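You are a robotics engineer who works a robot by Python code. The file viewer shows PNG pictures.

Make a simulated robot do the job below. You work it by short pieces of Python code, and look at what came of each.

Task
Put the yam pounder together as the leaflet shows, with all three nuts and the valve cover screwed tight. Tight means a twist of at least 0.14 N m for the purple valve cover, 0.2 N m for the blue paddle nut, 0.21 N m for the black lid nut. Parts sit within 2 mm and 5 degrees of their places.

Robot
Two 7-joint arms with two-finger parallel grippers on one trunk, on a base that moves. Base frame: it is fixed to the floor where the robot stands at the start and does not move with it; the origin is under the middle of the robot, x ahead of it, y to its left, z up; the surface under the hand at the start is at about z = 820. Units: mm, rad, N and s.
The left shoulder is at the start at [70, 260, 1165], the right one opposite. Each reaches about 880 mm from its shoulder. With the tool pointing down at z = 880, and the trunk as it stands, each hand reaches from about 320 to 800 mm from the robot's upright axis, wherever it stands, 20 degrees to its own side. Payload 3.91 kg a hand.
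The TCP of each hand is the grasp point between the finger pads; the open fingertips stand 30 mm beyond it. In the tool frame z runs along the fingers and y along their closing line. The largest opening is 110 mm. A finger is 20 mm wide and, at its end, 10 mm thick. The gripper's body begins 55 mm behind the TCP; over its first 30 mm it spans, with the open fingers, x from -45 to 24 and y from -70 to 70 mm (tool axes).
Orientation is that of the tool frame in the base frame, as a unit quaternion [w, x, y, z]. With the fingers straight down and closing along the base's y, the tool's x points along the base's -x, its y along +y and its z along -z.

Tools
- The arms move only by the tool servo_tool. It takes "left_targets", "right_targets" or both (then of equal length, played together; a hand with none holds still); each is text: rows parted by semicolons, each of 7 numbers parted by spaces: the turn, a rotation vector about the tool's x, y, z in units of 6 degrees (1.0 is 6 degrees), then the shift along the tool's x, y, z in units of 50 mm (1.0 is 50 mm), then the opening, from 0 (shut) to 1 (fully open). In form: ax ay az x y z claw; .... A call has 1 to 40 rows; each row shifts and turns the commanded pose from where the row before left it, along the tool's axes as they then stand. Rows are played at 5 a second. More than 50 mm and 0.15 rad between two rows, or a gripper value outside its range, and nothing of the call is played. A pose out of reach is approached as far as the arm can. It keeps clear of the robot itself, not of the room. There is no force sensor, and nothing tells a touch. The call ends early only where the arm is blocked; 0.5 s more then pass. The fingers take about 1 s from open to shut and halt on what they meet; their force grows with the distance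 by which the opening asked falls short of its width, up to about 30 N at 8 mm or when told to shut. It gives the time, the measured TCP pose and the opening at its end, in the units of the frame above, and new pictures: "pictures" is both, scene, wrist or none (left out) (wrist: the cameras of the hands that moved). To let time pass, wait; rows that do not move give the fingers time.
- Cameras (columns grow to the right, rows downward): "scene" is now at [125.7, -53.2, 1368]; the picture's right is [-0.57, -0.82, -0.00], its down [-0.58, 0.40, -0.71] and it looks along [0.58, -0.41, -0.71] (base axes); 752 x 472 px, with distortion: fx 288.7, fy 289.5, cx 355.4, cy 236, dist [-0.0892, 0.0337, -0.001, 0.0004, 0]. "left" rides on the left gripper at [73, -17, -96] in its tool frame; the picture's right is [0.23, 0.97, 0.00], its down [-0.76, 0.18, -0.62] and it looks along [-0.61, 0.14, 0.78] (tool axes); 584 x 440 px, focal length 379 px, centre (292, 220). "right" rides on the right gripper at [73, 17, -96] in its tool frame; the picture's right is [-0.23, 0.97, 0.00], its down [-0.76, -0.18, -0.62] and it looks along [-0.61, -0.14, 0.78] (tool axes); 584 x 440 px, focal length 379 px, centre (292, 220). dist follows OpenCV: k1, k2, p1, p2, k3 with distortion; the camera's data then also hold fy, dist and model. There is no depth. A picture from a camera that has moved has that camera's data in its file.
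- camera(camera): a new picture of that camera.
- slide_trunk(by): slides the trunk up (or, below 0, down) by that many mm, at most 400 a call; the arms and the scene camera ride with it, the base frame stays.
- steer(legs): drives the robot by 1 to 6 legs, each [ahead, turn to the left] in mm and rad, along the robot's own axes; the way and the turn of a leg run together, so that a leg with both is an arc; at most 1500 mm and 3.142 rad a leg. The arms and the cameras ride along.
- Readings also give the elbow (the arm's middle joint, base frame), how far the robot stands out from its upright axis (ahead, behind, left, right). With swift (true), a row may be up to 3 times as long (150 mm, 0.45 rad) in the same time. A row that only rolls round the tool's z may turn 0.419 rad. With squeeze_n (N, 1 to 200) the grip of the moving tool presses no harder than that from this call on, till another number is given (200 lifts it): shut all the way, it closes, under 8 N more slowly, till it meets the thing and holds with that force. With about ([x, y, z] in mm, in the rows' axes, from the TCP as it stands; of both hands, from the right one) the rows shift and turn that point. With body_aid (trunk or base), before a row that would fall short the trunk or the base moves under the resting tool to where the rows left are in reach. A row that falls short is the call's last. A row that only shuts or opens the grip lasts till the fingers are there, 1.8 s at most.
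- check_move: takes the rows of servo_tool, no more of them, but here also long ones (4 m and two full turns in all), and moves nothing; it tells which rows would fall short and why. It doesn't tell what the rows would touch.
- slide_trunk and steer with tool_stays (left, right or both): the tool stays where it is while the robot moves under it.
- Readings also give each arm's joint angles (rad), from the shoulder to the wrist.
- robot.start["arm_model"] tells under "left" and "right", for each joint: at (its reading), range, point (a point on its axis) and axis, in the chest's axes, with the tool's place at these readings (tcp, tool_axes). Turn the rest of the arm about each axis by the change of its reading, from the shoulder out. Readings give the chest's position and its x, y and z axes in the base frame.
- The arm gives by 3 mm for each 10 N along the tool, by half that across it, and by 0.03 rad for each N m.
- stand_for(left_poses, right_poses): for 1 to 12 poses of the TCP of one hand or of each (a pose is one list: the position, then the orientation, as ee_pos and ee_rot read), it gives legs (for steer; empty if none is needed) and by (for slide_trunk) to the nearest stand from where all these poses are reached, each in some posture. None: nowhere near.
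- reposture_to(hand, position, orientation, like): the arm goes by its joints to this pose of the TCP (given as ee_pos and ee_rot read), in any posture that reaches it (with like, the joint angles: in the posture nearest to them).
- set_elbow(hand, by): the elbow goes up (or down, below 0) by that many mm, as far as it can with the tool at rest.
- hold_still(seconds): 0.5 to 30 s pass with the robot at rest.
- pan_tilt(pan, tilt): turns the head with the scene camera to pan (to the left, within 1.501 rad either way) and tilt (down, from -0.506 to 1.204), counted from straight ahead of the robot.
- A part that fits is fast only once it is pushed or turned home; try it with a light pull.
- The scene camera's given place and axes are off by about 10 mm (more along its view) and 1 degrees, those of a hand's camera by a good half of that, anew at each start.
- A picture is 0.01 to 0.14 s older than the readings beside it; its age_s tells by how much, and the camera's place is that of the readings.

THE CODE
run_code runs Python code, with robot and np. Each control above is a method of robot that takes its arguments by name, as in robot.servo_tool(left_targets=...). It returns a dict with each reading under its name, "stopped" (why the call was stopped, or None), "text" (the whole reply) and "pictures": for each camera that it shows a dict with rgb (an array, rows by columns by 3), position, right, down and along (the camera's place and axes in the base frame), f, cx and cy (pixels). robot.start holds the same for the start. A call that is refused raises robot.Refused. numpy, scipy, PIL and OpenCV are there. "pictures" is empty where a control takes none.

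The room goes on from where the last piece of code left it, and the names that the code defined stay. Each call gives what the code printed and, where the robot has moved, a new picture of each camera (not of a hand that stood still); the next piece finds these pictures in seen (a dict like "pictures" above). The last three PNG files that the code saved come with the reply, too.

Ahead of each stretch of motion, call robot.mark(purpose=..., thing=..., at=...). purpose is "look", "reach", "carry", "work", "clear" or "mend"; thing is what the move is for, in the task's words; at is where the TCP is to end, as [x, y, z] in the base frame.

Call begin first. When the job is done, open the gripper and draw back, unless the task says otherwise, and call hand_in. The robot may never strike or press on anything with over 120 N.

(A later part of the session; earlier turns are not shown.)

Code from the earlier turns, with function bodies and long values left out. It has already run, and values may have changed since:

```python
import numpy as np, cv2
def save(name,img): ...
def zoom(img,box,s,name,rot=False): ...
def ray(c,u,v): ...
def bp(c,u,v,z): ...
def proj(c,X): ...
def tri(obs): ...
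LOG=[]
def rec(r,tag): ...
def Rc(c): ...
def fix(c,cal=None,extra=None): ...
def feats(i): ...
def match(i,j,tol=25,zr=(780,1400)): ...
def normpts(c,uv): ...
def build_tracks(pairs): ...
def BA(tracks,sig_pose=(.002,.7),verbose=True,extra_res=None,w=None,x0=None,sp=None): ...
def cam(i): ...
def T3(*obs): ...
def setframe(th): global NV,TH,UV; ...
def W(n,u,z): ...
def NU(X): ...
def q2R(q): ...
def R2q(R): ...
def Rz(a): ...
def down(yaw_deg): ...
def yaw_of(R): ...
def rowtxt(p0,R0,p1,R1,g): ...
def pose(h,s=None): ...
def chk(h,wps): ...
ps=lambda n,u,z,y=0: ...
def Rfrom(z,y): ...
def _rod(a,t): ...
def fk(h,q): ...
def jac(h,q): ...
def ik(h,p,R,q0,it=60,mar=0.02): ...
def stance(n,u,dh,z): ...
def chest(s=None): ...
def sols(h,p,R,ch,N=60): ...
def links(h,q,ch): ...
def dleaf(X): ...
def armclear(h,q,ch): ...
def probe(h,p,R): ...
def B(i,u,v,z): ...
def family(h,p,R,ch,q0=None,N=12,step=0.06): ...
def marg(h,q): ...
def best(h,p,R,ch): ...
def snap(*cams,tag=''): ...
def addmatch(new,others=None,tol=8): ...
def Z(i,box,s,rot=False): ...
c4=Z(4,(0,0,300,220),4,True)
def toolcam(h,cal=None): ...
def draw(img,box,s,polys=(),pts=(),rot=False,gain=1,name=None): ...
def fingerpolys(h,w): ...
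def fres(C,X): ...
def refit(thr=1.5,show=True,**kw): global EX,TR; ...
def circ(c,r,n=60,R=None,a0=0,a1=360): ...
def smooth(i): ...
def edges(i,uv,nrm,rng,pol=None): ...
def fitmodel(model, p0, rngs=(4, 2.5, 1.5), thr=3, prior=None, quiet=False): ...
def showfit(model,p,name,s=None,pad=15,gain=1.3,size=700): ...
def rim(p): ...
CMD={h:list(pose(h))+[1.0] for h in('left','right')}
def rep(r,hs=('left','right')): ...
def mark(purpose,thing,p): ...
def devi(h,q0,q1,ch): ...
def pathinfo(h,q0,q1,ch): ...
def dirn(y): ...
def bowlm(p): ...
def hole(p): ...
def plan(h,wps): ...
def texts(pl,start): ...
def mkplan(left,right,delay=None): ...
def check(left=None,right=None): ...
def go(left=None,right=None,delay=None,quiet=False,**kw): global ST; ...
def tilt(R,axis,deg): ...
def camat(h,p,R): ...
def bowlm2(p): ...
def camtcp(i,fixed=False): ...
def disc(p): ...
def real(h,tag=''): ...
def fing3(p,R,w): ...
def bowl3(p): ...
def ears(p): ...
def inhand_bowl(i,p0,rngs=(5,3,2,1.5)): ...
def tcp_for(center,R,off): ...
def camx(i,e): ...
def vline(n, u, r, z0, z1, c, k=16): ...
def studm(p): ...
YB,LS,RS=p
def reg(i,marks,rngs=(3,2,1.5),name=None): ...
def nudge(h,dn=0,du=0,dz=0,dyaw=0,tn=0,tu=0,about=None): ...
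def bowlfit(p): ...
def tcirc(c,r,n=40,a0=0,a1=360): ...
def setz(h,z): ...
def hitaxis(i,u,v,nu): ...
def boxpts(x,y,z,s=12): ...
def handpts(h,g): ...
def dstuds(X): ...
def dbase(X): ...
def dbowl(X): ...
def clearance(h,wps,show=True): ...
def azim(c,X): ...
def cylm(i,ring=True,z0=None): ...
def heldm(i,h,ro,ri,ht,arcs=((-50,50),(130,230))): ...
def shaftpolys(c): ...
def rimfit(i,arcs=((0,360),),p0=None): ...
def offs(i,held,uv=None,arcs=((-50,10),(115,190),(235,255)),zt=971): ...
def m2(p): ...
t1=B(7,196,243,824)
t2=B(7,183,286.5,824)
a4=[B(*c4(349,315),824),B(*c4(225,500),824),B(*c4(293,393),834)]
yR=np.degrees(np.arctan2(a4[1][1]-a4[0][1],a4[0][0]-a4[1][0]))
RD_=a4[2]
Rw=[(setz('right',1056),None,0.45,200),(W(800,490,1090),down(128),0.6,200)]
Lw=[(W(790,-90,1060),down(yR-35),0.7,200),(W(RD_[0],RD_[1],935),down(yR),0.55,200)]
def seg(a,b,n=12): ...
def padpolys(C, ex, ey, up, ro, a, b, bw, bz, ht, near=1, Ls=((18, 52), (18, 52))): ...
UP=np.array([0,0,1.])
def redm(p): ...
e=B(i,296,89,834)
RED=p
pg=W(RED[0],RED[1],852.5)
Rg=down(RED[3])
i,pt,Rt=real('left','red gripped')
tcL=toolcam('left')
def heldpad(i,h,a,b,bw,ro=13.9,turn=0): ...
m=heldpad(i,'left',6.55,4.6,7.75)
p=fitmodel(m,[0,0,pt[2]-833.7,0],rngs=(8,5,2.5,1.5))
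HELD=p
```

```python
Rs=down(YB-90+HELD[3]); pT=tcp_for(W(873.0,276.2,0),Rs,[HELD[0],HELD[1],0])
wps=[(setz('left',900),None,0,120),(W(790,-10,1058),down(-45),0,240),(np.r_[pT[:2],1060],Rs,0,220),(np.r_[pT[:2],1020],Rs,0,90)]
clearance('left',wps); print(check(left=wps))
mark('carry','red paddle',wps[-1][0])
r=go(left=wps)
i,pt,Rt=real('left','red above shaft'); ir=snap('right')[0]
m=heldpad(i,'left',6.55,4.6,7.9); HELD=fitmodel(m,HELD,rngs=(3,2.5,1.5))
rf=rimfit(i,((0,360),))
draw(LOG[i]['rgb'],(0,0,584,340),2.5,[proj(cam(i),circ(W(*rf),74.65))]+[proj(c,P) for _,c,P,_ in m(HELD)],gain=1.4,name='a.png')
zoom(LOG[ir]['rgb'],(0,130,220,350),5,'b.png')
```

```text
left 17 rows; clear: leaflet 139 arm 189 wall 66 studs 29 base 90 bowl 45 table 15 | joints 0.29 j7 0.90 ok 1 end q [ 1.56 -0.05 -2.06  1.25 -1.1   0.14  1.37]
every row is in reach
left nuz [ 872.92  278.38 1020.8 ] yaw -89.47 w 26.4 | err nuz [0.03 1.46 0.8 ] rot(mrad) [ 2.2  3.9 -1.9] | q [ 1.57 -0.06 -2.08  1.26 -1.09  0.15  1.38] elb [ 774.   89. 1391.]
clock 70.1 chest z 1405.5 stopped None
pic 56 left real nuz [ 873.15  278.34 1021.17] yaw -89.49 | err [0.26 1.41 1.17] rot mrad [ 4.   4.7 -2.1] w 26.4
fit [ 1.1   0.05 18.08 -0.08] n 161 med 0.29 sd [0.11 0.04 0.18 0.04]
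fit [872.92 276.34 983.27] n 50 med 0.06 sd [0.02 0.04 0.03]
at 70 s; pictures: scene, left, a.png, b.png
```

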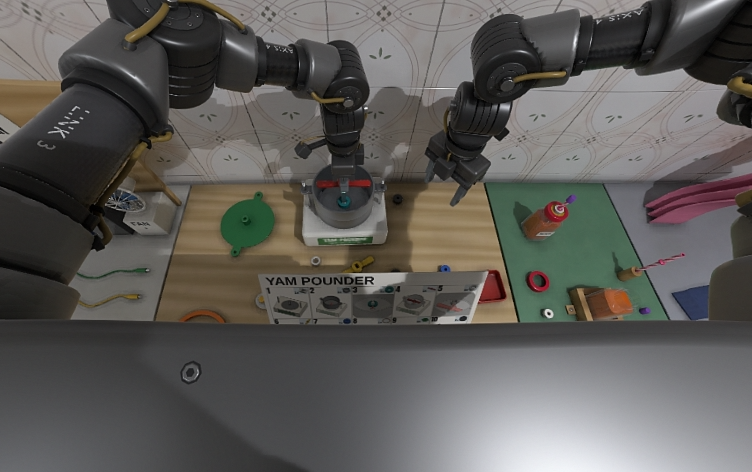

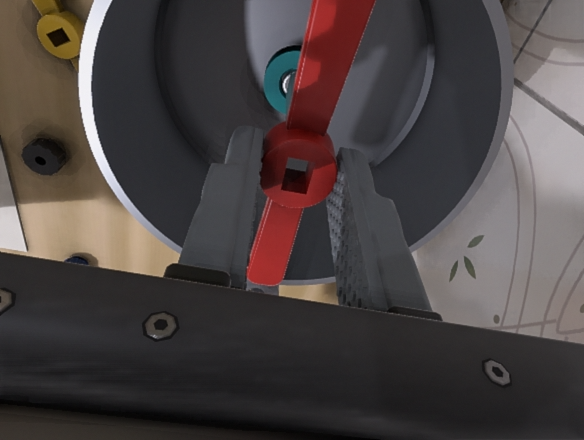

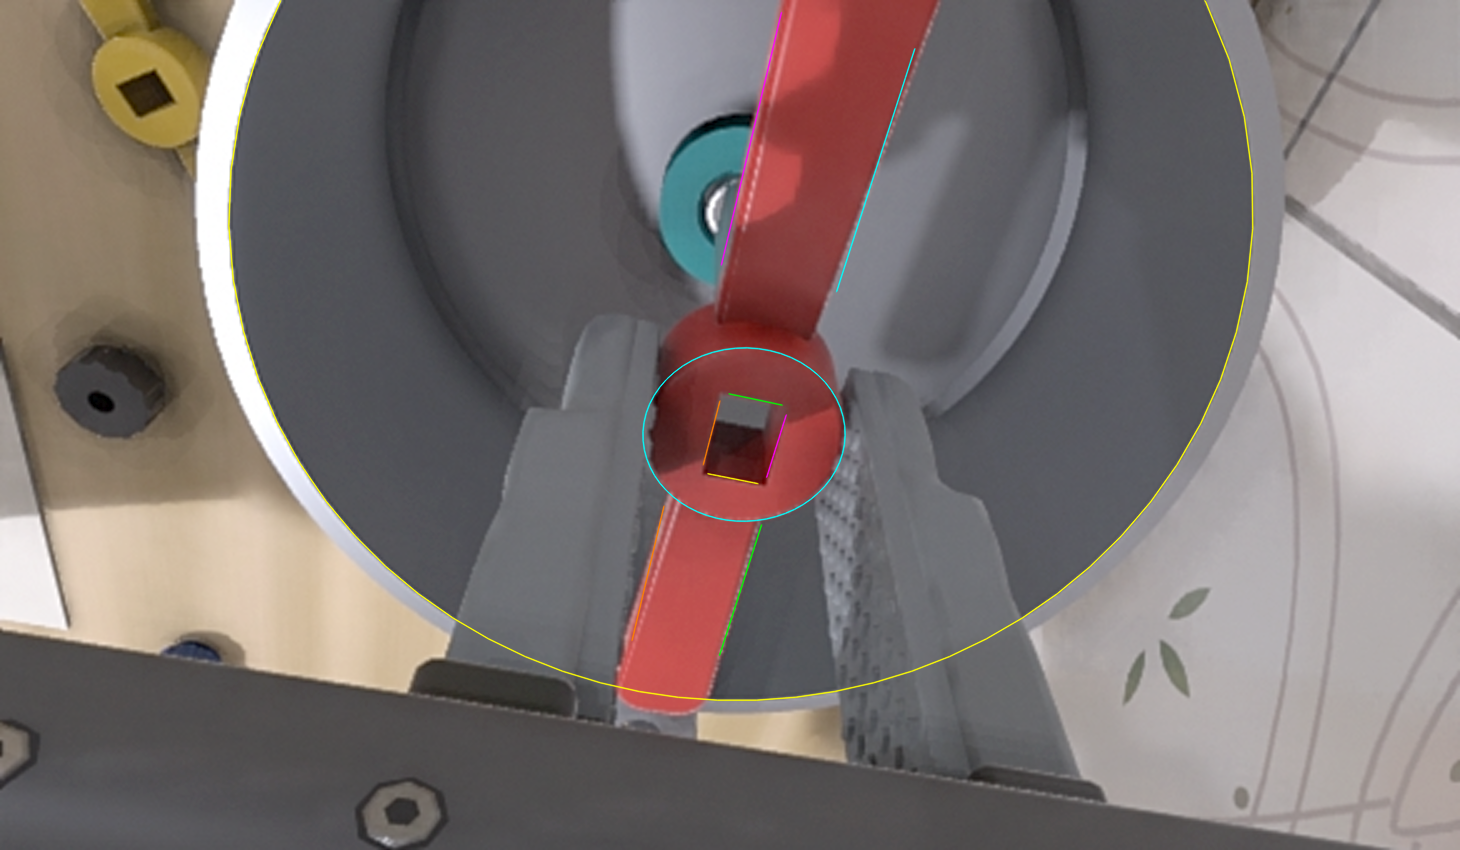

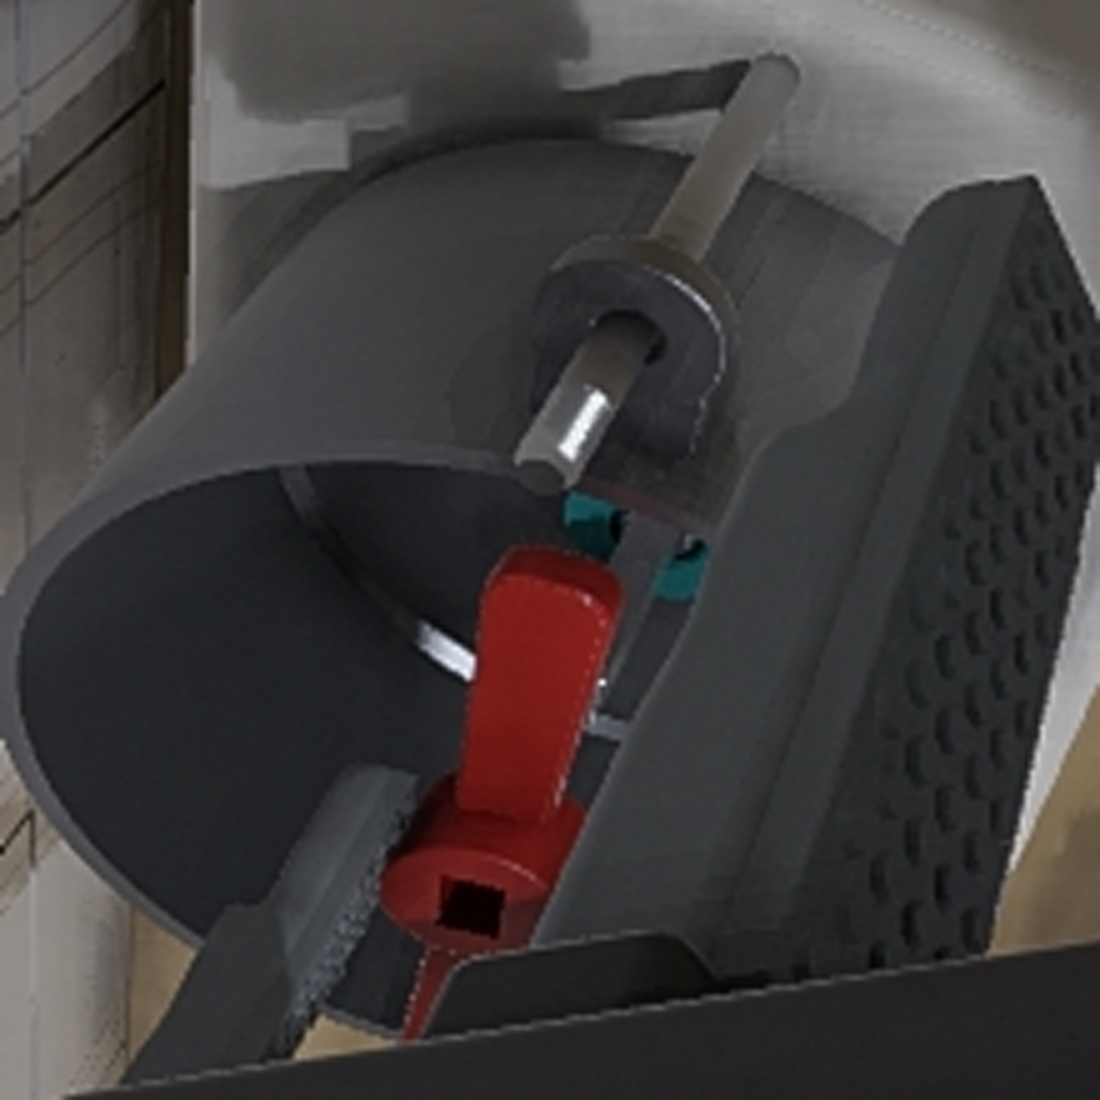

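```python
def offs(i,held,arcs=((0,360),),so=(0.4,-0.3)):
    pc,Rcm=camtcp(i); part=pc+Rcm@np.array(held[:3],float)
    rf=rimfit(i,arcs); d=rf[:2]+so-NU(part)[:2]
    print(' shaft - part (n,u)',d,' part z (rim=983.8): %.1f'%(part[2]-rf[2]+983.8),'tilt',NU(Rcm[:,2])[:2]*1000)
    return d,part[2]-rf[2]+983.8,rf
hb=[0.9,0.08,34.0]
d,zb,rf=offs(i,hb)
p1,R1=nudge('left',d[0],d[1],-(zb-973.5),0.3,-2,-2,about=pt+Rt@hb)
mark('carry','red paddle',p1)
r=go(left=[(p1,R1,0,25)])
i,pt,Rt=real('left','red near tip')
d,zb,rf=offs(i,hb)
draw(LOG[i]['rgb'],(245,115,345,225),9,[proj(cam(i),circ(W(rf[0]+.4,rf[1]-.3,rf[2]-12.8),3))],gain=1.6,name='a.png')
```

```text
fit [872.92 276.34 983.27] n 50 med 0.06 sd [0.02 0.04 0.03]
 shaft - part (n,u) [-0.13 -1.24]  part z (rim=983.8): 987.8 tilt [ 4.84 -4.49]
left nuz [ 873.07  275.88 1005.8 ] yaw -88.97 w 26.4 | err nuz [0.24 0.25 0.1 ] rot(mrad) [5.3 4.3 1.7] | q [ 1.54 -0.06 -2.09  1.23 -1.07  0.13  1.36] elb [ 772.   89. 1380.]
clock 71.1 chest z 1405.5 stopped None
pic 58 left real nuz [ 874.5   276.02 1005.9 ] yaw -88.93 | err [1.68 0.39 0.19] rot mrad [5.2 4.8 2.5] w 26.4
fit [873.62 278.19 983.29] n 48 med 0.1 sd [0.02 0.04 0.03]
 shaft - part (n,u) [-1.01  2.85]  part z (rim=983.8): 972.4 tilt [ 2.89 -3.22]
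at 71 s; pictures: scene, left, a.png
```

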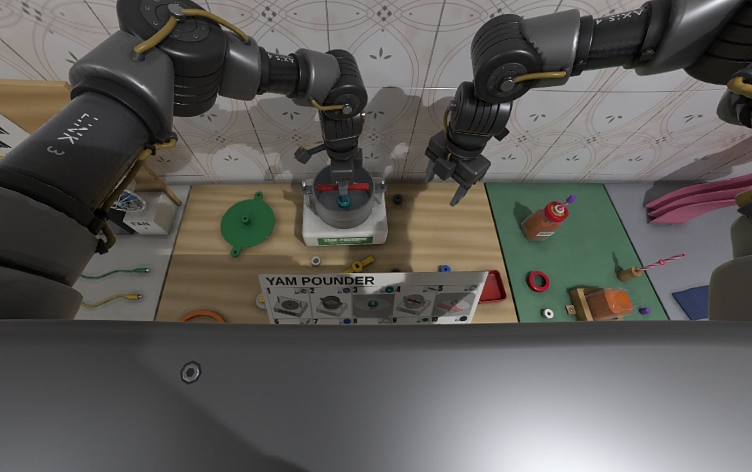

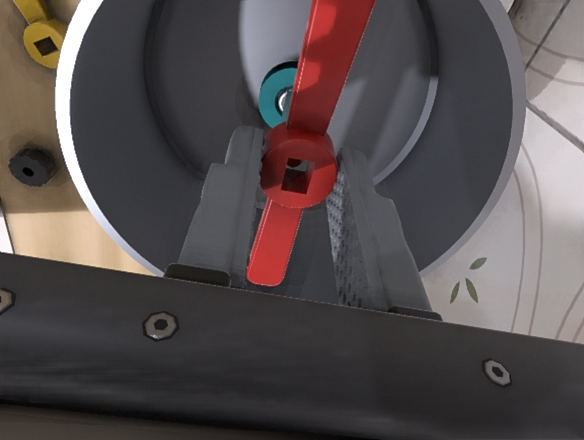

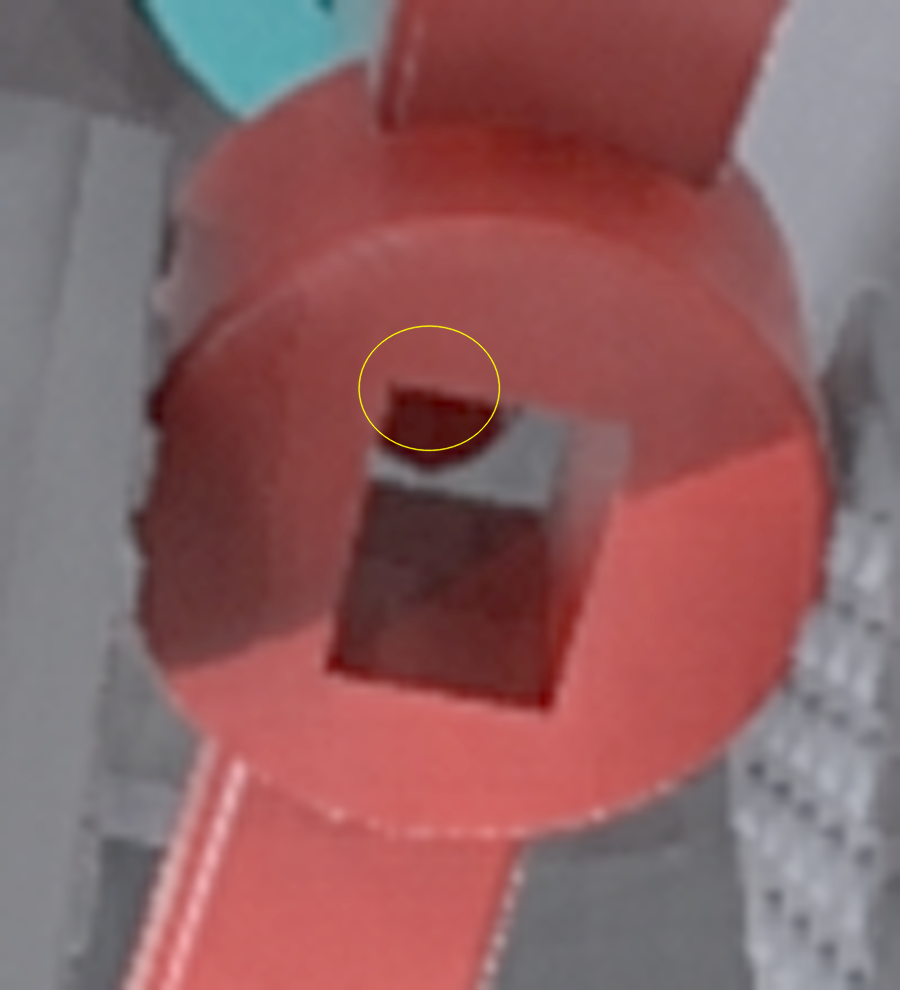

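```python
p1,R1=nudge('left',-0.9,2.3,-0.3)
r=go(left=[(p1,R1,0,12)],quiet=True)
i,pt,Rt=real('left','red near tip')
d,zb,rf=offs(i,hb)
draw(LOG[i]['rgb'],(245,115,345,225),9,[proj(cam(i),circ(W(rf[0]+.4,rf[1]-.3,rf[2]-12.8),3))],gain=1.6,name='a.png')
```

```text
pic 59 left real nuz [ 872.68  278.63 1005.18] yaw -88.91 | err [ 0.76  0.71 -0.22] rot mrad [5.4 4.5 2.7] w 26.4
fit [872.32 278.31 983.06] n 47 med 0.08 sd [0.02 0.04 0.03]
 shaft - part (n,u) [-0.05  0.53]  part z (rim=983.8): 971.9 tilt [ 2.2  -3.64]
at 72 s; pictures: scene, a.png
```

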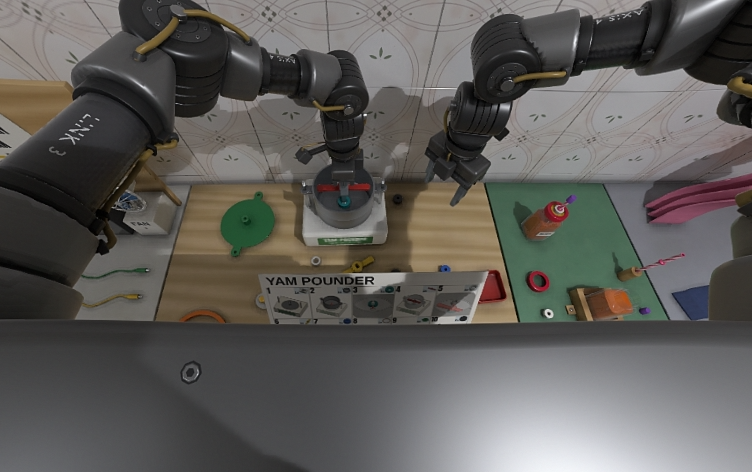

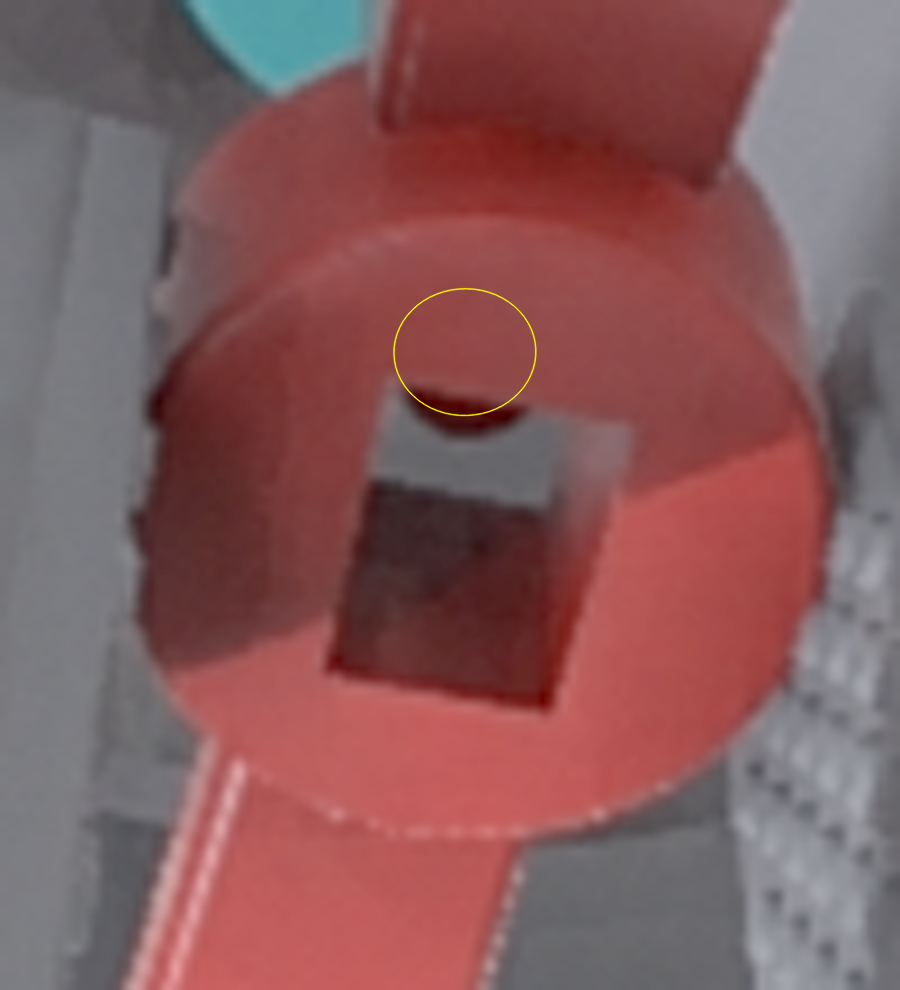

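```python
p1,R1=nudge('left',0,0.4,-12.5)
r=go(left=[(p1,R1,0,25)],quiet=True)
i,pt,Rt=real('left','red on thread')
d,zb,rf=offs(i,hb)
draw(LOG[i]['rgb'],(245,115,345,225),9,[proj(cam(i),circ(W(rf[0]+.4,rf[1]-.3,rf[2]-12.8),3)),proj(tcL,tcirc([0.9,0.08,hb[2]-(971-zb)],3))],gain=1.6,name='a.png')
```

```text
pic 60 left real nuz [872.4  278.56 991.36] yaw -88.94 | err [ 0.47  0.23 -1.55] rot mrad [5.4 4.6 2.3] w 26.4
fit [873.51 275.42 984.05] n 38 med 0.17 sd [0.03 0.1  0.04]
 shaft - part (n,u) [ 1.54 -2.5 ]  part z (rim=983.8): 956.7 tilt [ 2.25 -3.7 ]
at 73 s; pictures: scene, left, a.png
```

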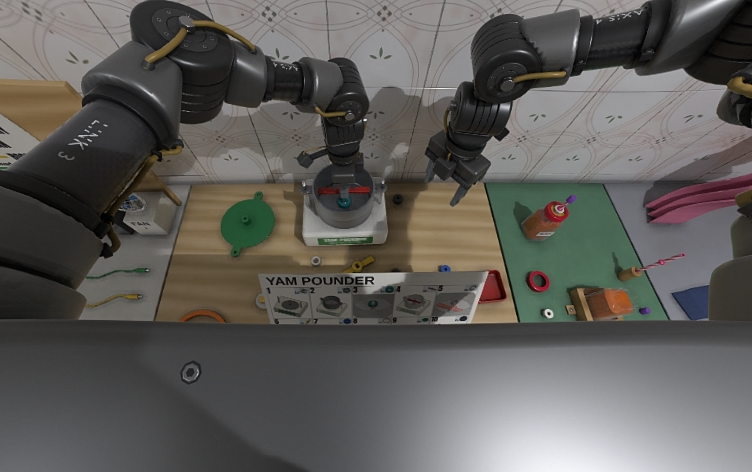

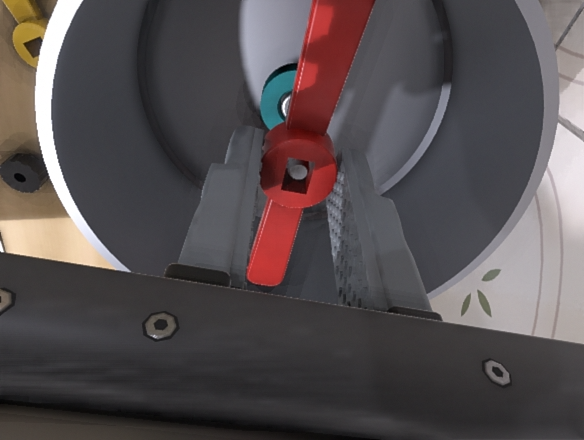

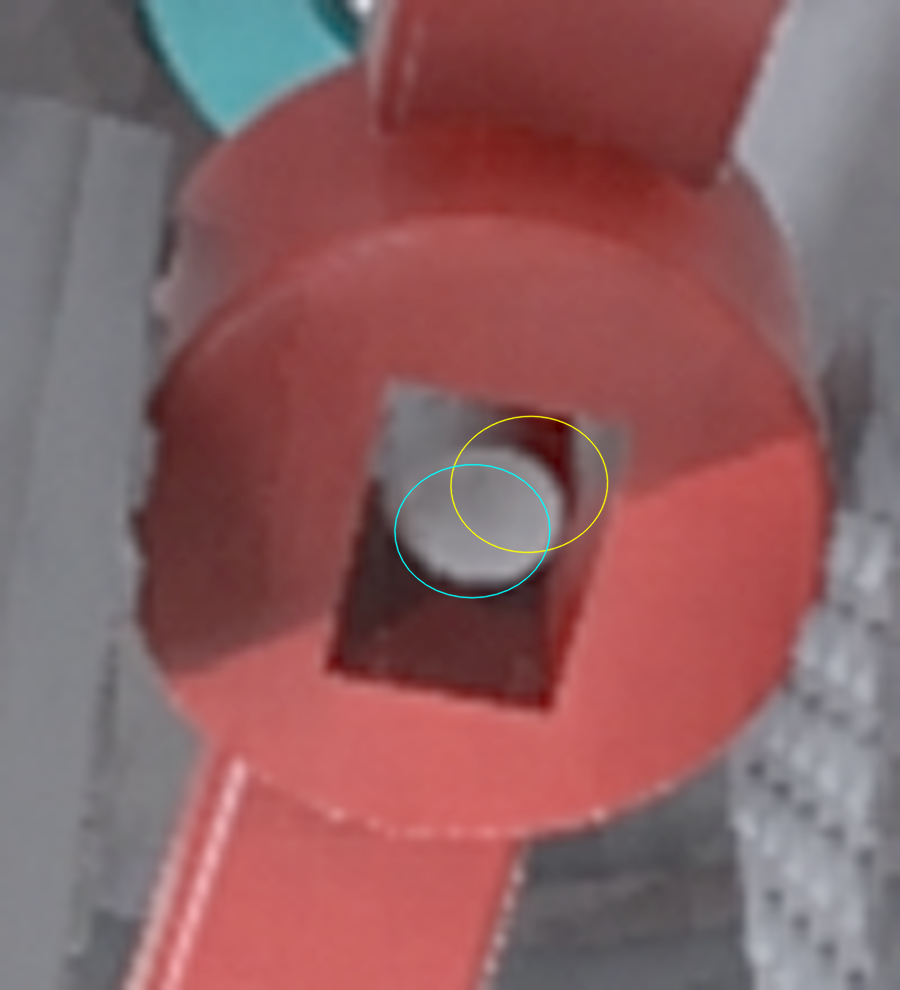

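```python
def rimfit(i,arcs=((0,360),),p0=None,name=None):
    c=cam(i); h=LOG[i]['cam']
    def vis(P):
        uv=proj(c,P); ok=(uv[:,0]>2)&(uv[:,0]<582)&(uv[:,1]>2)&(uv[:,1]<(335-uv[:,0]*.14 if h=='right' else 243+uv[:,0]*.155))
        return ok
    p=np.array(p0 if p0 is not None else [873,276.3,983.6],float)
    a=np.arange(0,360,2.); ok=vis(W(*p)+74.65*(np.cos(np.radians(a))[:,None]*NV+np.sin(np.radians(a))[:,None]*UV))
    k0=np.argmin(ok) if not ok.all() else 0; runs=[];cur=[]
    for k in range(len(a)):
        kk=k+k0
        if ok[kk%len(a)]: cur.append(2.*kk)
        elif cur: runs.append(cur);cur=[]
    if cur: runs.append(cur)
    runs=[r for r in runs if len(r)>4]
    m=lambda p:[(i,c,circ(W(*p),74.65,len(r),a0=r[0],a1=r[-1]),[1/3]*3) for r in runs]
    p=fitmodel(m,p,rngs=(8,5,3,1.5))
    if name: showfit(m,p,name,size=1200)
    return p
for j in(56,58,59): print(rimfit(j))
print(rimfit(i,name='a.png'))
d,zb,rf=offs(i,hb)
```

```text
fit [872.92 276.32 983.27] n 98 med 0.06 sd [0.02 0.03 0.02]
[872.92 276.32 983.27]
fit [873.61 278.18 983.27] n 86 med 0.1 sd [0.01 0.03 0.02]
[873.61 278.18 983.27]
fit [872.32 278.32 983.09] n 86 med 0.09 sd [0.02 0.03 0.02]
[872.32 278.32 983.09]
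fit [873.5  275.44 984.06] n 69 med 0.16 sd [0.02 0.07 0.02]
[873.5  275.44 984.06]
fit [873.5  275.44 984.06] n 69 med 0.16 sd [0.02 0.07 0.02]
 shaft - part (n,u) [ 1.53 -2.48]  part z (rim=983.8): 956.7 tilt [ 2.25 -3.7 ]
at 73 s; pictures: a.png
```

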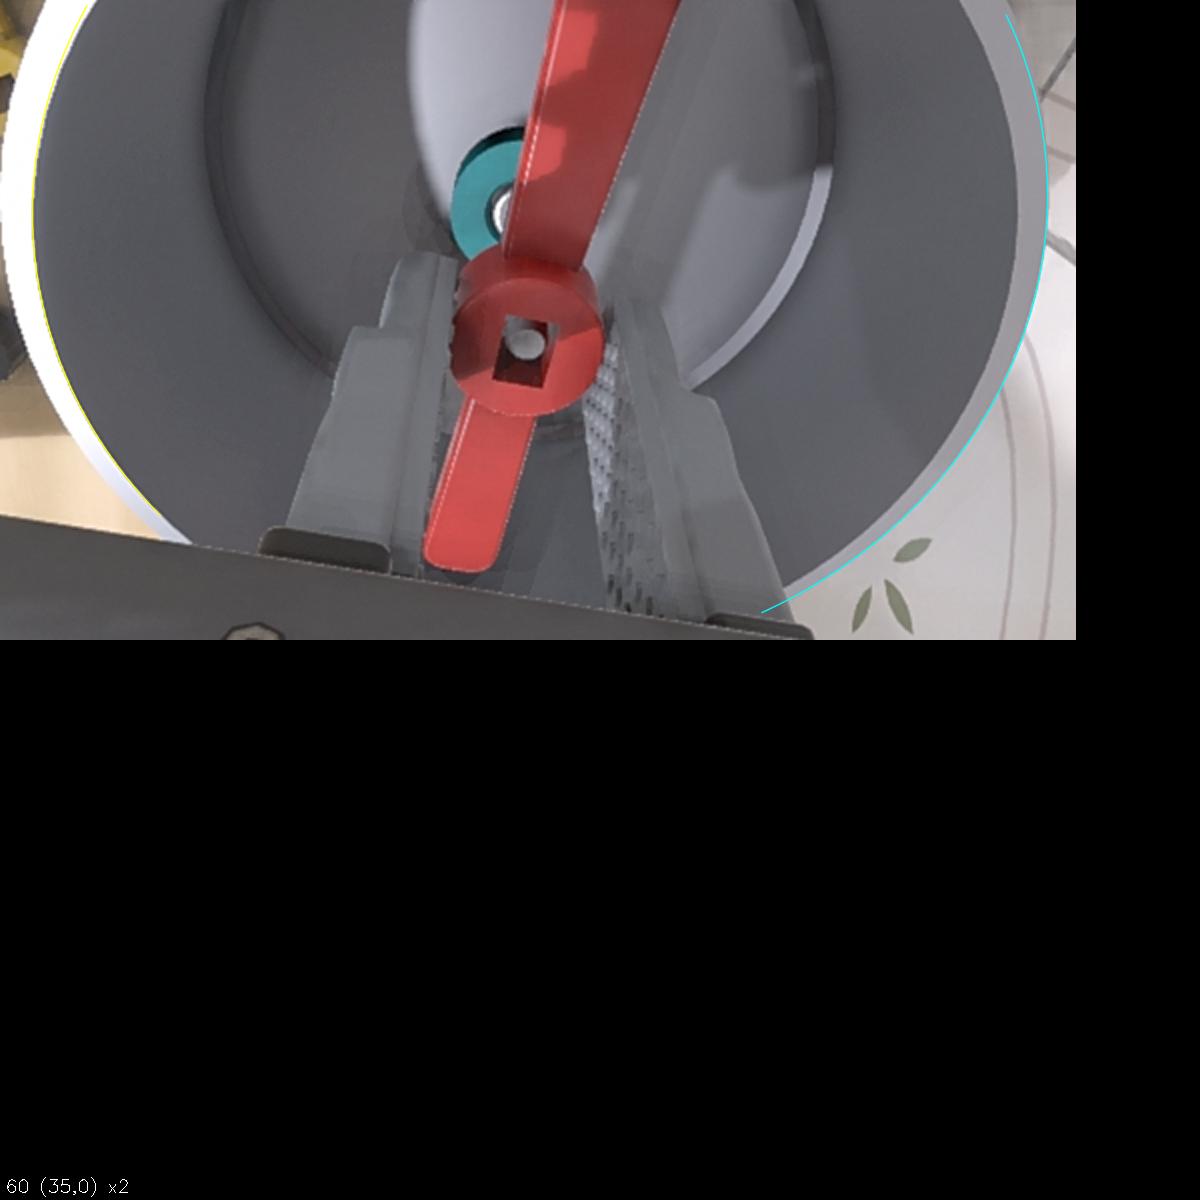

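```python
def visruns(i,C,r,step=2.):
    c=cam(i); h=LOG[i]['cam']; a=np.arange(0,360,step)
    uv=proj(c,C+r*(np.cos(np.radians(a))[:,None]*NV+np.sin(np.radians(a))[:,None]*UV))
    ok=(uv[:,0]>3)&(uv[:,0]<581)&(uv[:,1]>3)&(uv[:,1]<(345-uv[:,0]*.145 if h=='right' else 246+uv[:,0]*.155 if h=='left' else 470))
    k0=np.argmin(ok) if not ok.all() else 0; runs=[];cur=[]
    for k in range(len(a)):
        kk=k+k0
        if ok[kk%len(a)]: cur.append(step*kk)
        elif cur: runs.append(cur);cur=[]
    if cur: runs.append(cur)
    return [r for r in runs if len(r)>4]
def score(model,p,tol=.6):
    n=0;t=0
    for i,c,P,pol in model(p):
        uv=proj(c,P); tn=np.gradient(uv,axis=0); nr=np.c_[tn[:,1],-tn[:,0]]; nr/=np.linalg.norm(nr,axis=1)[:,None]+1e-12
        e,s=edges(i,uv,nr,2,None); n+=((s>3)&(np.linalg.norm(e-uv,axis=1)<tol)).sum(); t+=len(uv)
    return n,t
def multifit(m,p0,starts,rngs=(6,3,2,1.5),name=None,**kw):
    best=None
    for s in starts:
        try: p=fitmodel(m,np.array(p0)+s,rngs=rngs,quiet=True,**kw)
        except Exception: continue
        sc=score(m,p)
        if best is None or sc[0]>best[0][0]: best=(sc,p)
    print('multifit',best[1],best[0])
    if name: showfit(m,best[1],name,size=1200)
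    return best[1]
ST3=[np.array(s,float) for s in((0,0,0),(1.5,0,0),(-1.5,0,0),(0,2,0),(0,-2,0),(0,0,1),(0,0,-1),(-1,2,-.5),(1,-2,.5))]
def rimfit(i,arcs=None,p0=None,name=None):
    c=cam(i); p=np.array(p0 if p0 is not None else [873,276.3,983.4],float)
    RR=[(74.65,r,[1/3]*3) for r in visruns(i,W(*p),74.65)]+[(78.74,r,None) for r in visruns(i,W(*p),78.74)]
    m=lambda p:[(i,c,circ(W(*p),rad,len(r),a0=r[0],a1=r[-1]),pol) for rad,r,pol in RR]
    return multifit(m,p,ST3,name=name)
d,zb,rf=offs(i,hb)
```

```text
multifit [871.94 277.49 981.34] (np.int64(153), 165)
 shaft - part (n,u) [-0.03 -0.43]  part z (rim=983.8): 959.4 tilt [ 2.25 -3.7 ]
at 73 s; pictures: none, as the robot has not moved
```

```python
z0=CMD['left'][0][2]; seat=z0-(zb-914.3)
mark('carry','red paddle',setz('left',seat))
p1,R1=nudge('left',0,-0.2,-10)
r=go(left=[(p1,R1,0,20)],quiet=True)
i,pt,Rt=real('left','red on flats')
if pt[2]-p1[2]<2.0:
    r=go(left=[(setz('left',seat+4),None,0,50),(setz('left',seat-3.5),None,0,20)])
    i,pt,Rt=real('left','red pressed')
print(seat)
ir=snap('right')[0]
draw(LOG[i]['rgb'],(200,60,400,310),4,shaftpolys(cam(i))[:2],gain=1.6,name='a.png')
zoom(LOG[ir]['rgb'],(0,130,220,350),5,'b.png')
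```

```text
pic 61 left real nuz [871.89 278.41 982.67] yaw -88.96 | err [-0.04  0.29 -0.23] rot mrad [2.6 5.3 1.8] w 26.4
left nuz [872.88 278.29 948.4 ] yaw -88.81 w 26.4 | err nuz [0.96 0.16 4.13] rot(mrad) [ 3.6 10.3  4.5] | q [ 1.42 -0.1  -2.14  1.08 -1.01  0.11  1.29] elb [ 766.  107. 1336.]
clock 75.2 chest z 1405.6 stopped None
pic 62 left real nuz [872.07 278.47 947.9 ] yaw -88.92 | err [0.14 0.34 3.63] rot mrad [5.  8.5 2.5] w 26.4
947.7657653837857
at 75 s; pictures: scene, left, a.png, b.png
```

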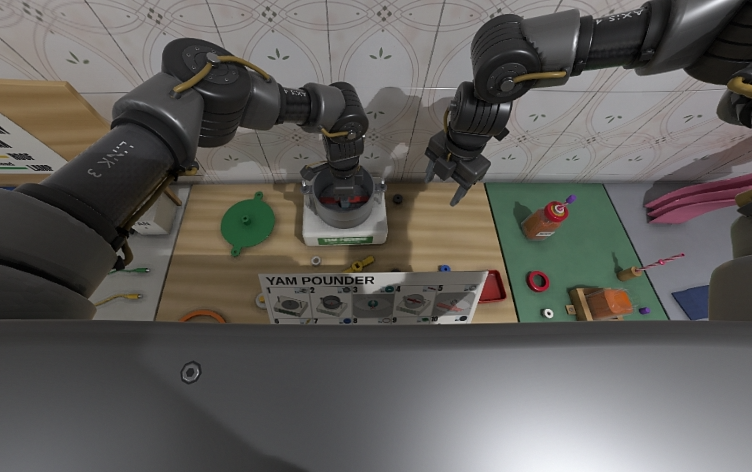

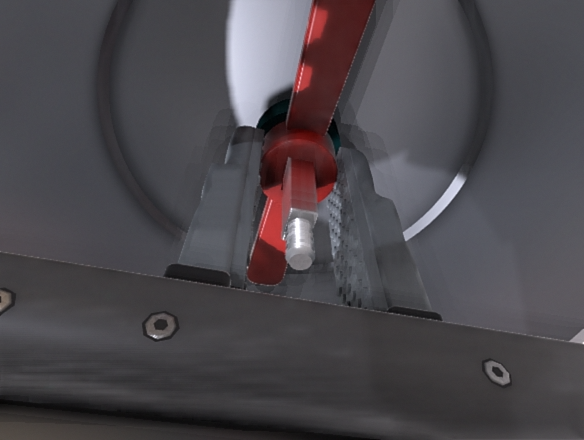

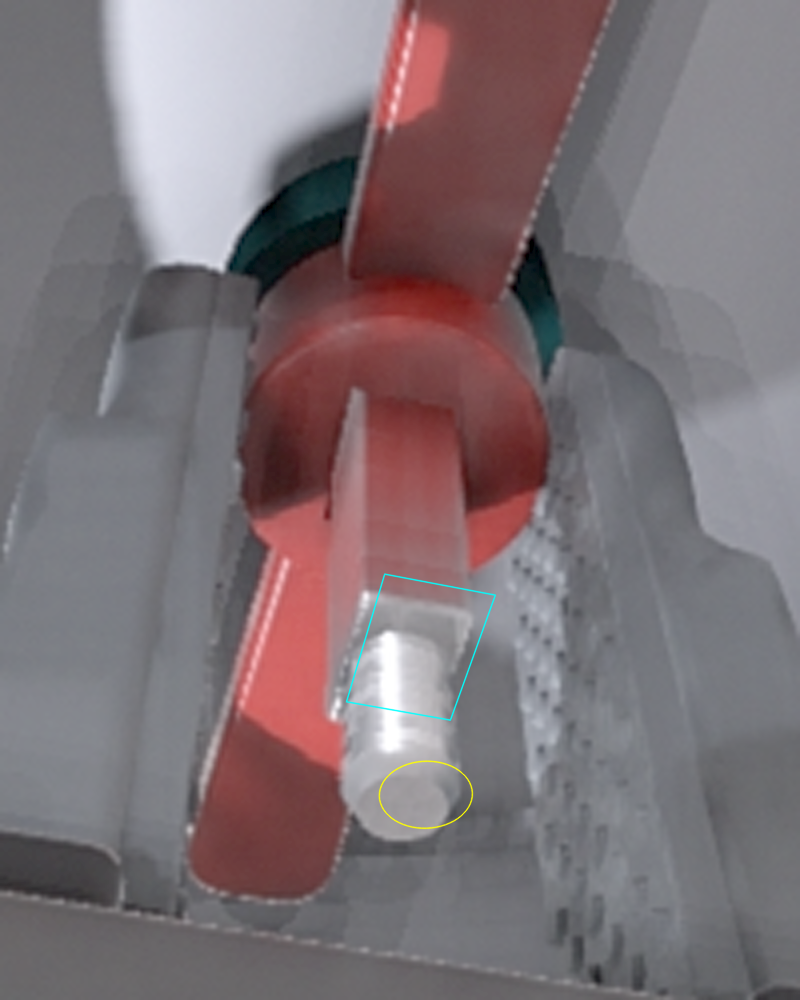

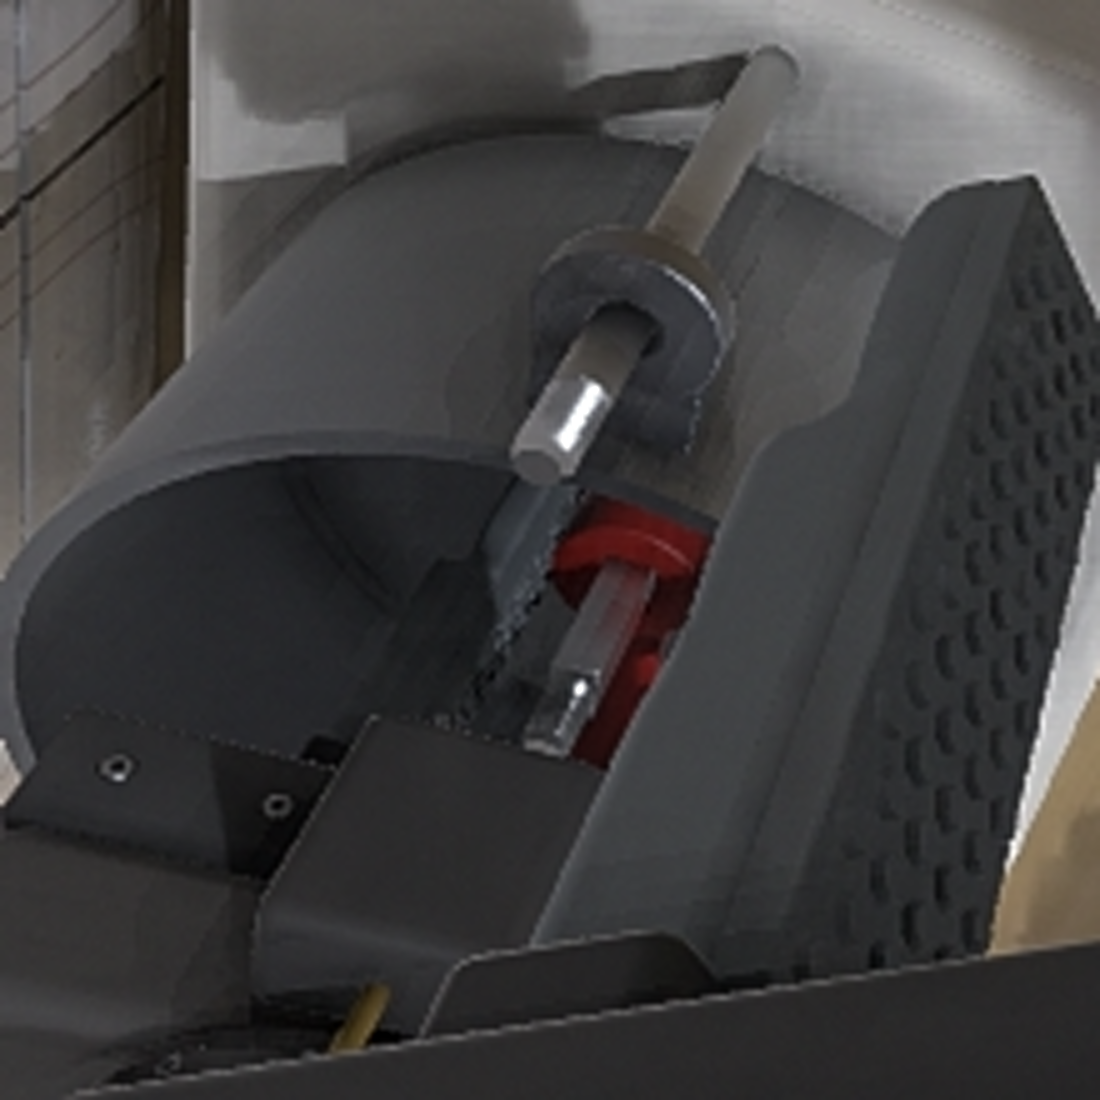

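```python
SP=np.array([735.0,196.1])
for y in(-90,-70,-55,-45):
    wps=[(setz('left',1045),None,0.38,200),(W(760,205,1045),down(y),0.45,200),(W(*SP,925),down(y),0.45,150),(W(*SP,852),down(y),0.4,150)]
    o=clearance('left',wps); print('   at grasp',o[-1].round(1))
```

```text
left 15 rows; clear: leaflet 64 arm 80 wall 66 studs 40 base 6 bowl 0 table 3 | joints 0.30 j7 1.30 ok 1 end q [ 1.23  0.15 -2.18  1.55 -0.9  -0.33  1.42]
   at grasp [ 82.7  88.3 204.   60.7   7.    0.    3.    0.4   1.6   1. ]
left 15 rows; clear: leaflet 51 arm 80 wall 66 studs 40 base 5 bowl 5 table 3 | joints 0.25 j7 0.96 ok 1 end q [ 1.2   0.16 -2.13  1.54 -0.94 -0.35  1.74]
   at grasp [ 82.7  88.3 193.   58.2   6.3   4.9   3.    0.4   1.3   1. ]
left 16 rows; clear: leaflet 29 arm 80 wall 66 studs 40 base 7 bowl 21 table 3 | joints 0.22 j7 0.70 ok 1 end q [ 1.18  0.18 -2.1   1.54 -0.96 -0.36  1.98]
   at grasp [ 69.   88.3 191.2  49.3   7.   21.6   3.    0.5   1.    1. ]
left 17 rows; clear: leaflet 20 arm 80 wall 66 studs 40 base 7 bowl 30 table 3 | joints 0.19 j7 0.53 ok 1 end q [ 1.17  0.18 -2.07  1.54 -0.98 -0.37  2.15]
   at grasp [ 60.7  88.3 193.3  49.8   7.   31.1   3.    0.5   0.9   1. ]
at 75 s; pictures: none, as the robot has not moved
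```

```python
mark('clear','red paddle',setz('left',1045))
r=go(left=[(setz('left',947.3),None,0),(None,None,0.38),(setz('left',1010),None,0.38,180)],quiet=True)
wps=[(setz('left',1046),None,0.38,200),(W(748,205,1030),down(-62),0.45,200),(W(*SP,935),down(-60),0.45,160)]
clearance('left',wps)
mark('reach','spacer',wps[-1][0])
r=go(left=wps)
i,pt,Rt=real('left','over spacer'); ir,isc=snap('right','scene')
uv=proj(cam(i),W(*SP,830))[0]; print(uv)
m=cylm(i); p=fitmodel(m,[*SP,830.3,11.5,7.7],rngs=(5,3,1.5)); showfit(m,p,'a.png',gain=1.3); SPC=p
```

```text
left 9 rows; clear: leaflet 32 arm 80 wall 66 studs 51 base 14 bowl 16 table 86 | joints 0.25 j7 0.80 ok 1 end q [ 1.35  0.21 -2.05  1.78 -1.09 -0.32  2.09]
left nuz [736.56 196.68 933.9 ] yaw -60.03 w 49.6 | err nuz [ 1.56  0.58 -1.1 ] rot(mrad) [ 1.7  7.  -0.4] | q [ 1.36  0.2  -2.07  1.79 -1.09 -0.32  2.11] elb [ 764.   -8. 1311.]
clock 79.0 chest z 1402.8 stopped None
pic 64 left real nuz [736.57 196.67 933.68] yaw -59.98 | err [ 1.57  0.57 -1.32] rot mrad [1.5 6.1 0.3] w 49.6
[292.61  87.1 ]
fit [737.7  199.84 817.79  13.28   8.28] n 120 med 0.11 sd [0.05 0.05 0.22 0.03 0.05]
at 79 s; pictures: scene, left, a.png
```

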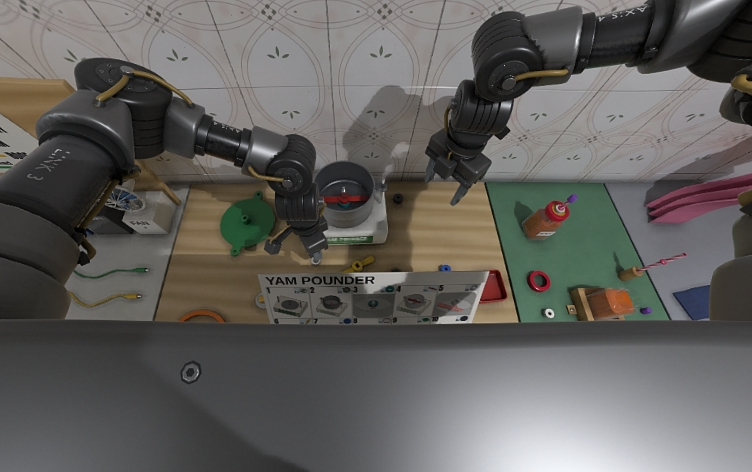

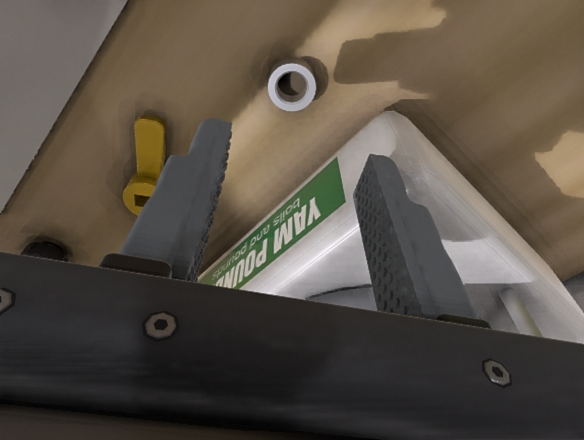

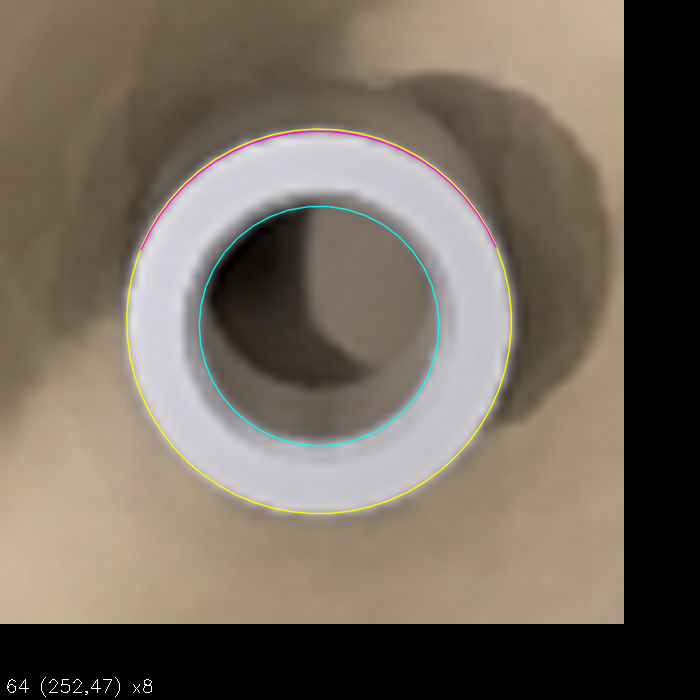

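```python
uv=proj(cam(i),W(*SPC[:3]))[0]; e=B(i,*uv,830.5); print(e, SPC[3]*(cam(i)['position'][2]-830.5)/(cam(i)['position'][2]-SPC[2]))
d=e[:2]-NU(pt)[:2]; pg=CMD['left'][0]+W(d[0],d[1],0); pg[2]=853.5; print(d)
mark('reach','spacer',pg)
r=go(left=[(pg+[0,0,18],None,0.38,150),(pg,None,0.36,50),(None,None,0)])
i,pt,Rt=real('left','spacer gripped')
m=heldm(i,'left',12.55,0,0,arcs=((-70,70),(110,250))); p=fitmodel(m,[0,0,pt[2]-830.5],rngs=(8,5,2.5,1.5)); showfit(m,p,'a.png',gain=1.3); HELD=p
```

```text
[734.6  196.61 830.5 ] 12.472593004410033
[-1.96 -0.06]
left nuz [732.89 195.36 853.3 ] yaw -60.19 w 23.1 | err nuz [-0.15 -0.68 -0.2 ] rot(mrad) [ 3.8  1.4 -3.3] | q [ 1.2   0.17 -2.13  1.56 -0.95 -0.36  1.92] elb [ 742.    5. 1253.]
clock 80.8 chest z 1404.7 stopped None
pic 67 left real nuz [732.95 196.48 852.04] yaw -60.06 | err [-0.08  0.45 -1.46] rot mrad [ 3.   1.4 -1. ] w 23.1
fit [-1.52  0.31 22.63] n 46 med 0.09 sd [0.12 0.04 0.2 ]
at 81 s; pictures: scene, left, a.png
```

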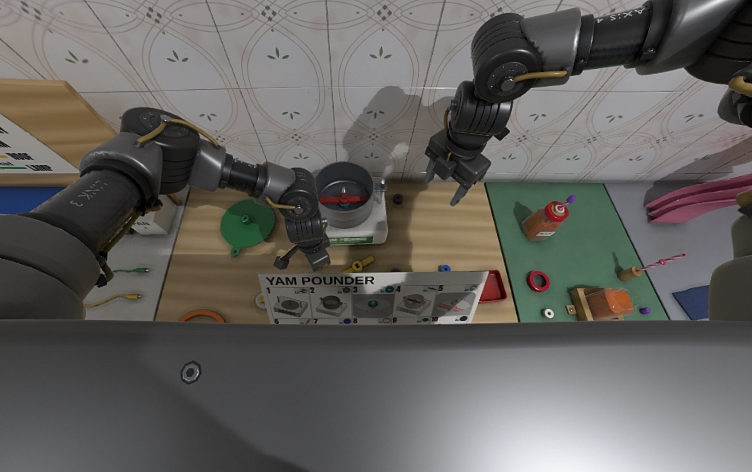

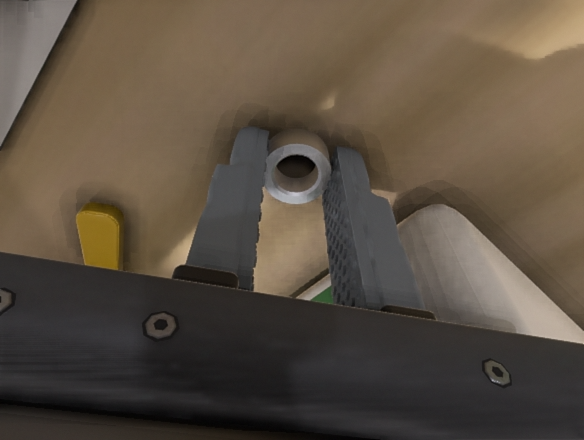

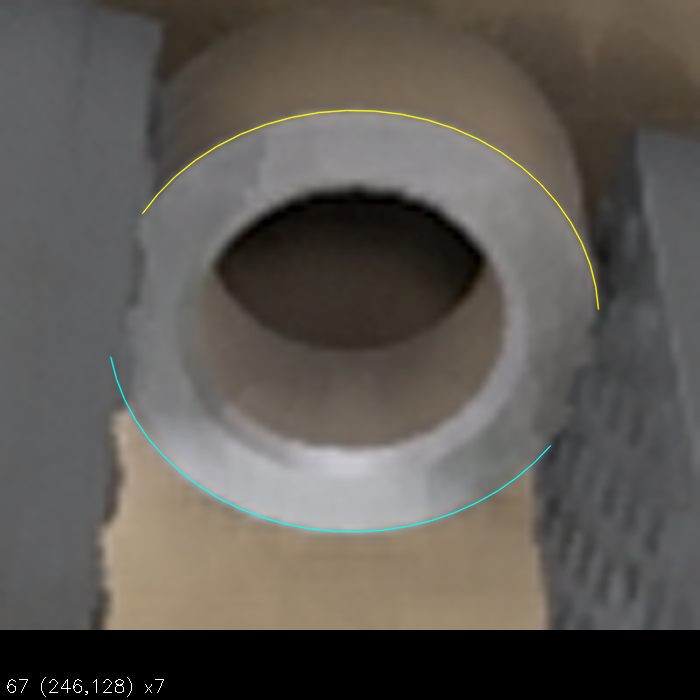

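```python
hb=[HELD[0],HELD[1],HELD[2]+12]
Rs=down(-60); pT=tcp_for(W(872.6,277.3,0),Rs,[HELD[0],HELD[1],0])
wps=[(setz('left',935),None,0,150),(W(748,205,1035),Rs,0,220),(np.r_[pT[:2],1040],Rs,0,200),(np.r_[pT[:2],1011],Rs,0,70)]
clearance('left',wps); print(check(left=wps))
mark('carry','spacer',wps[-1][0])
r=go(left=wps)
i,pt,Rt=real('left','spacer above shaft')
d,zb,rf=offs(i,hb)
draw(LOG[i]['rgb'],(215,75,375,235),6,[proj(cam(i),circ(W(rf[0]+.4,rf[1]-.3,rf[2]-12.8),3)),proj(cam(i),circ(W(rf[0]+.4,rf[1]-.3,rf[2]-53.8),13.8))],gain=1.4,name='a.png')
```

```text
left 13 rows; clear: leaflet 31 arm 78 wall 55 studs 52 base 22 bowl 17 table 18 | joints 0.25 j7 0.75 ok 1 end q [ 1.52 -0.04 -2.    1.23 -1.14  0.09  1.84]
every row is in reach
left nuz [ 871.05  273.84 1011.1 ] yaw -60.19 w 23.1 | err nuz [-0.52 -2.3   0.1 ] rot(mrad) [ 3.8  1.4 -3.3] | q [ 1.51 -0.03 -2.    1.23 -1.15  0.08  1.83] elb [ 776.   81. 1368.]
clock 84.0 chest z 1407.0 stopped None
pic 68 left real nuz [ 871.12  273.89 1010.33] yaw -60.06 | err [-0.45 -2.25 -0.67] rot mrad [ 3.1  0.1 -1. ] w 23.1
multifit [872.59 276.54 981.88] (np.int64(173), 206)
 shaft - part (n,u) [0.83 1.29]  part z (rim=983.8): 977.4 tilt [-0.16 -2.95]
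at 84 s; pictures: scene, left, a.png
```

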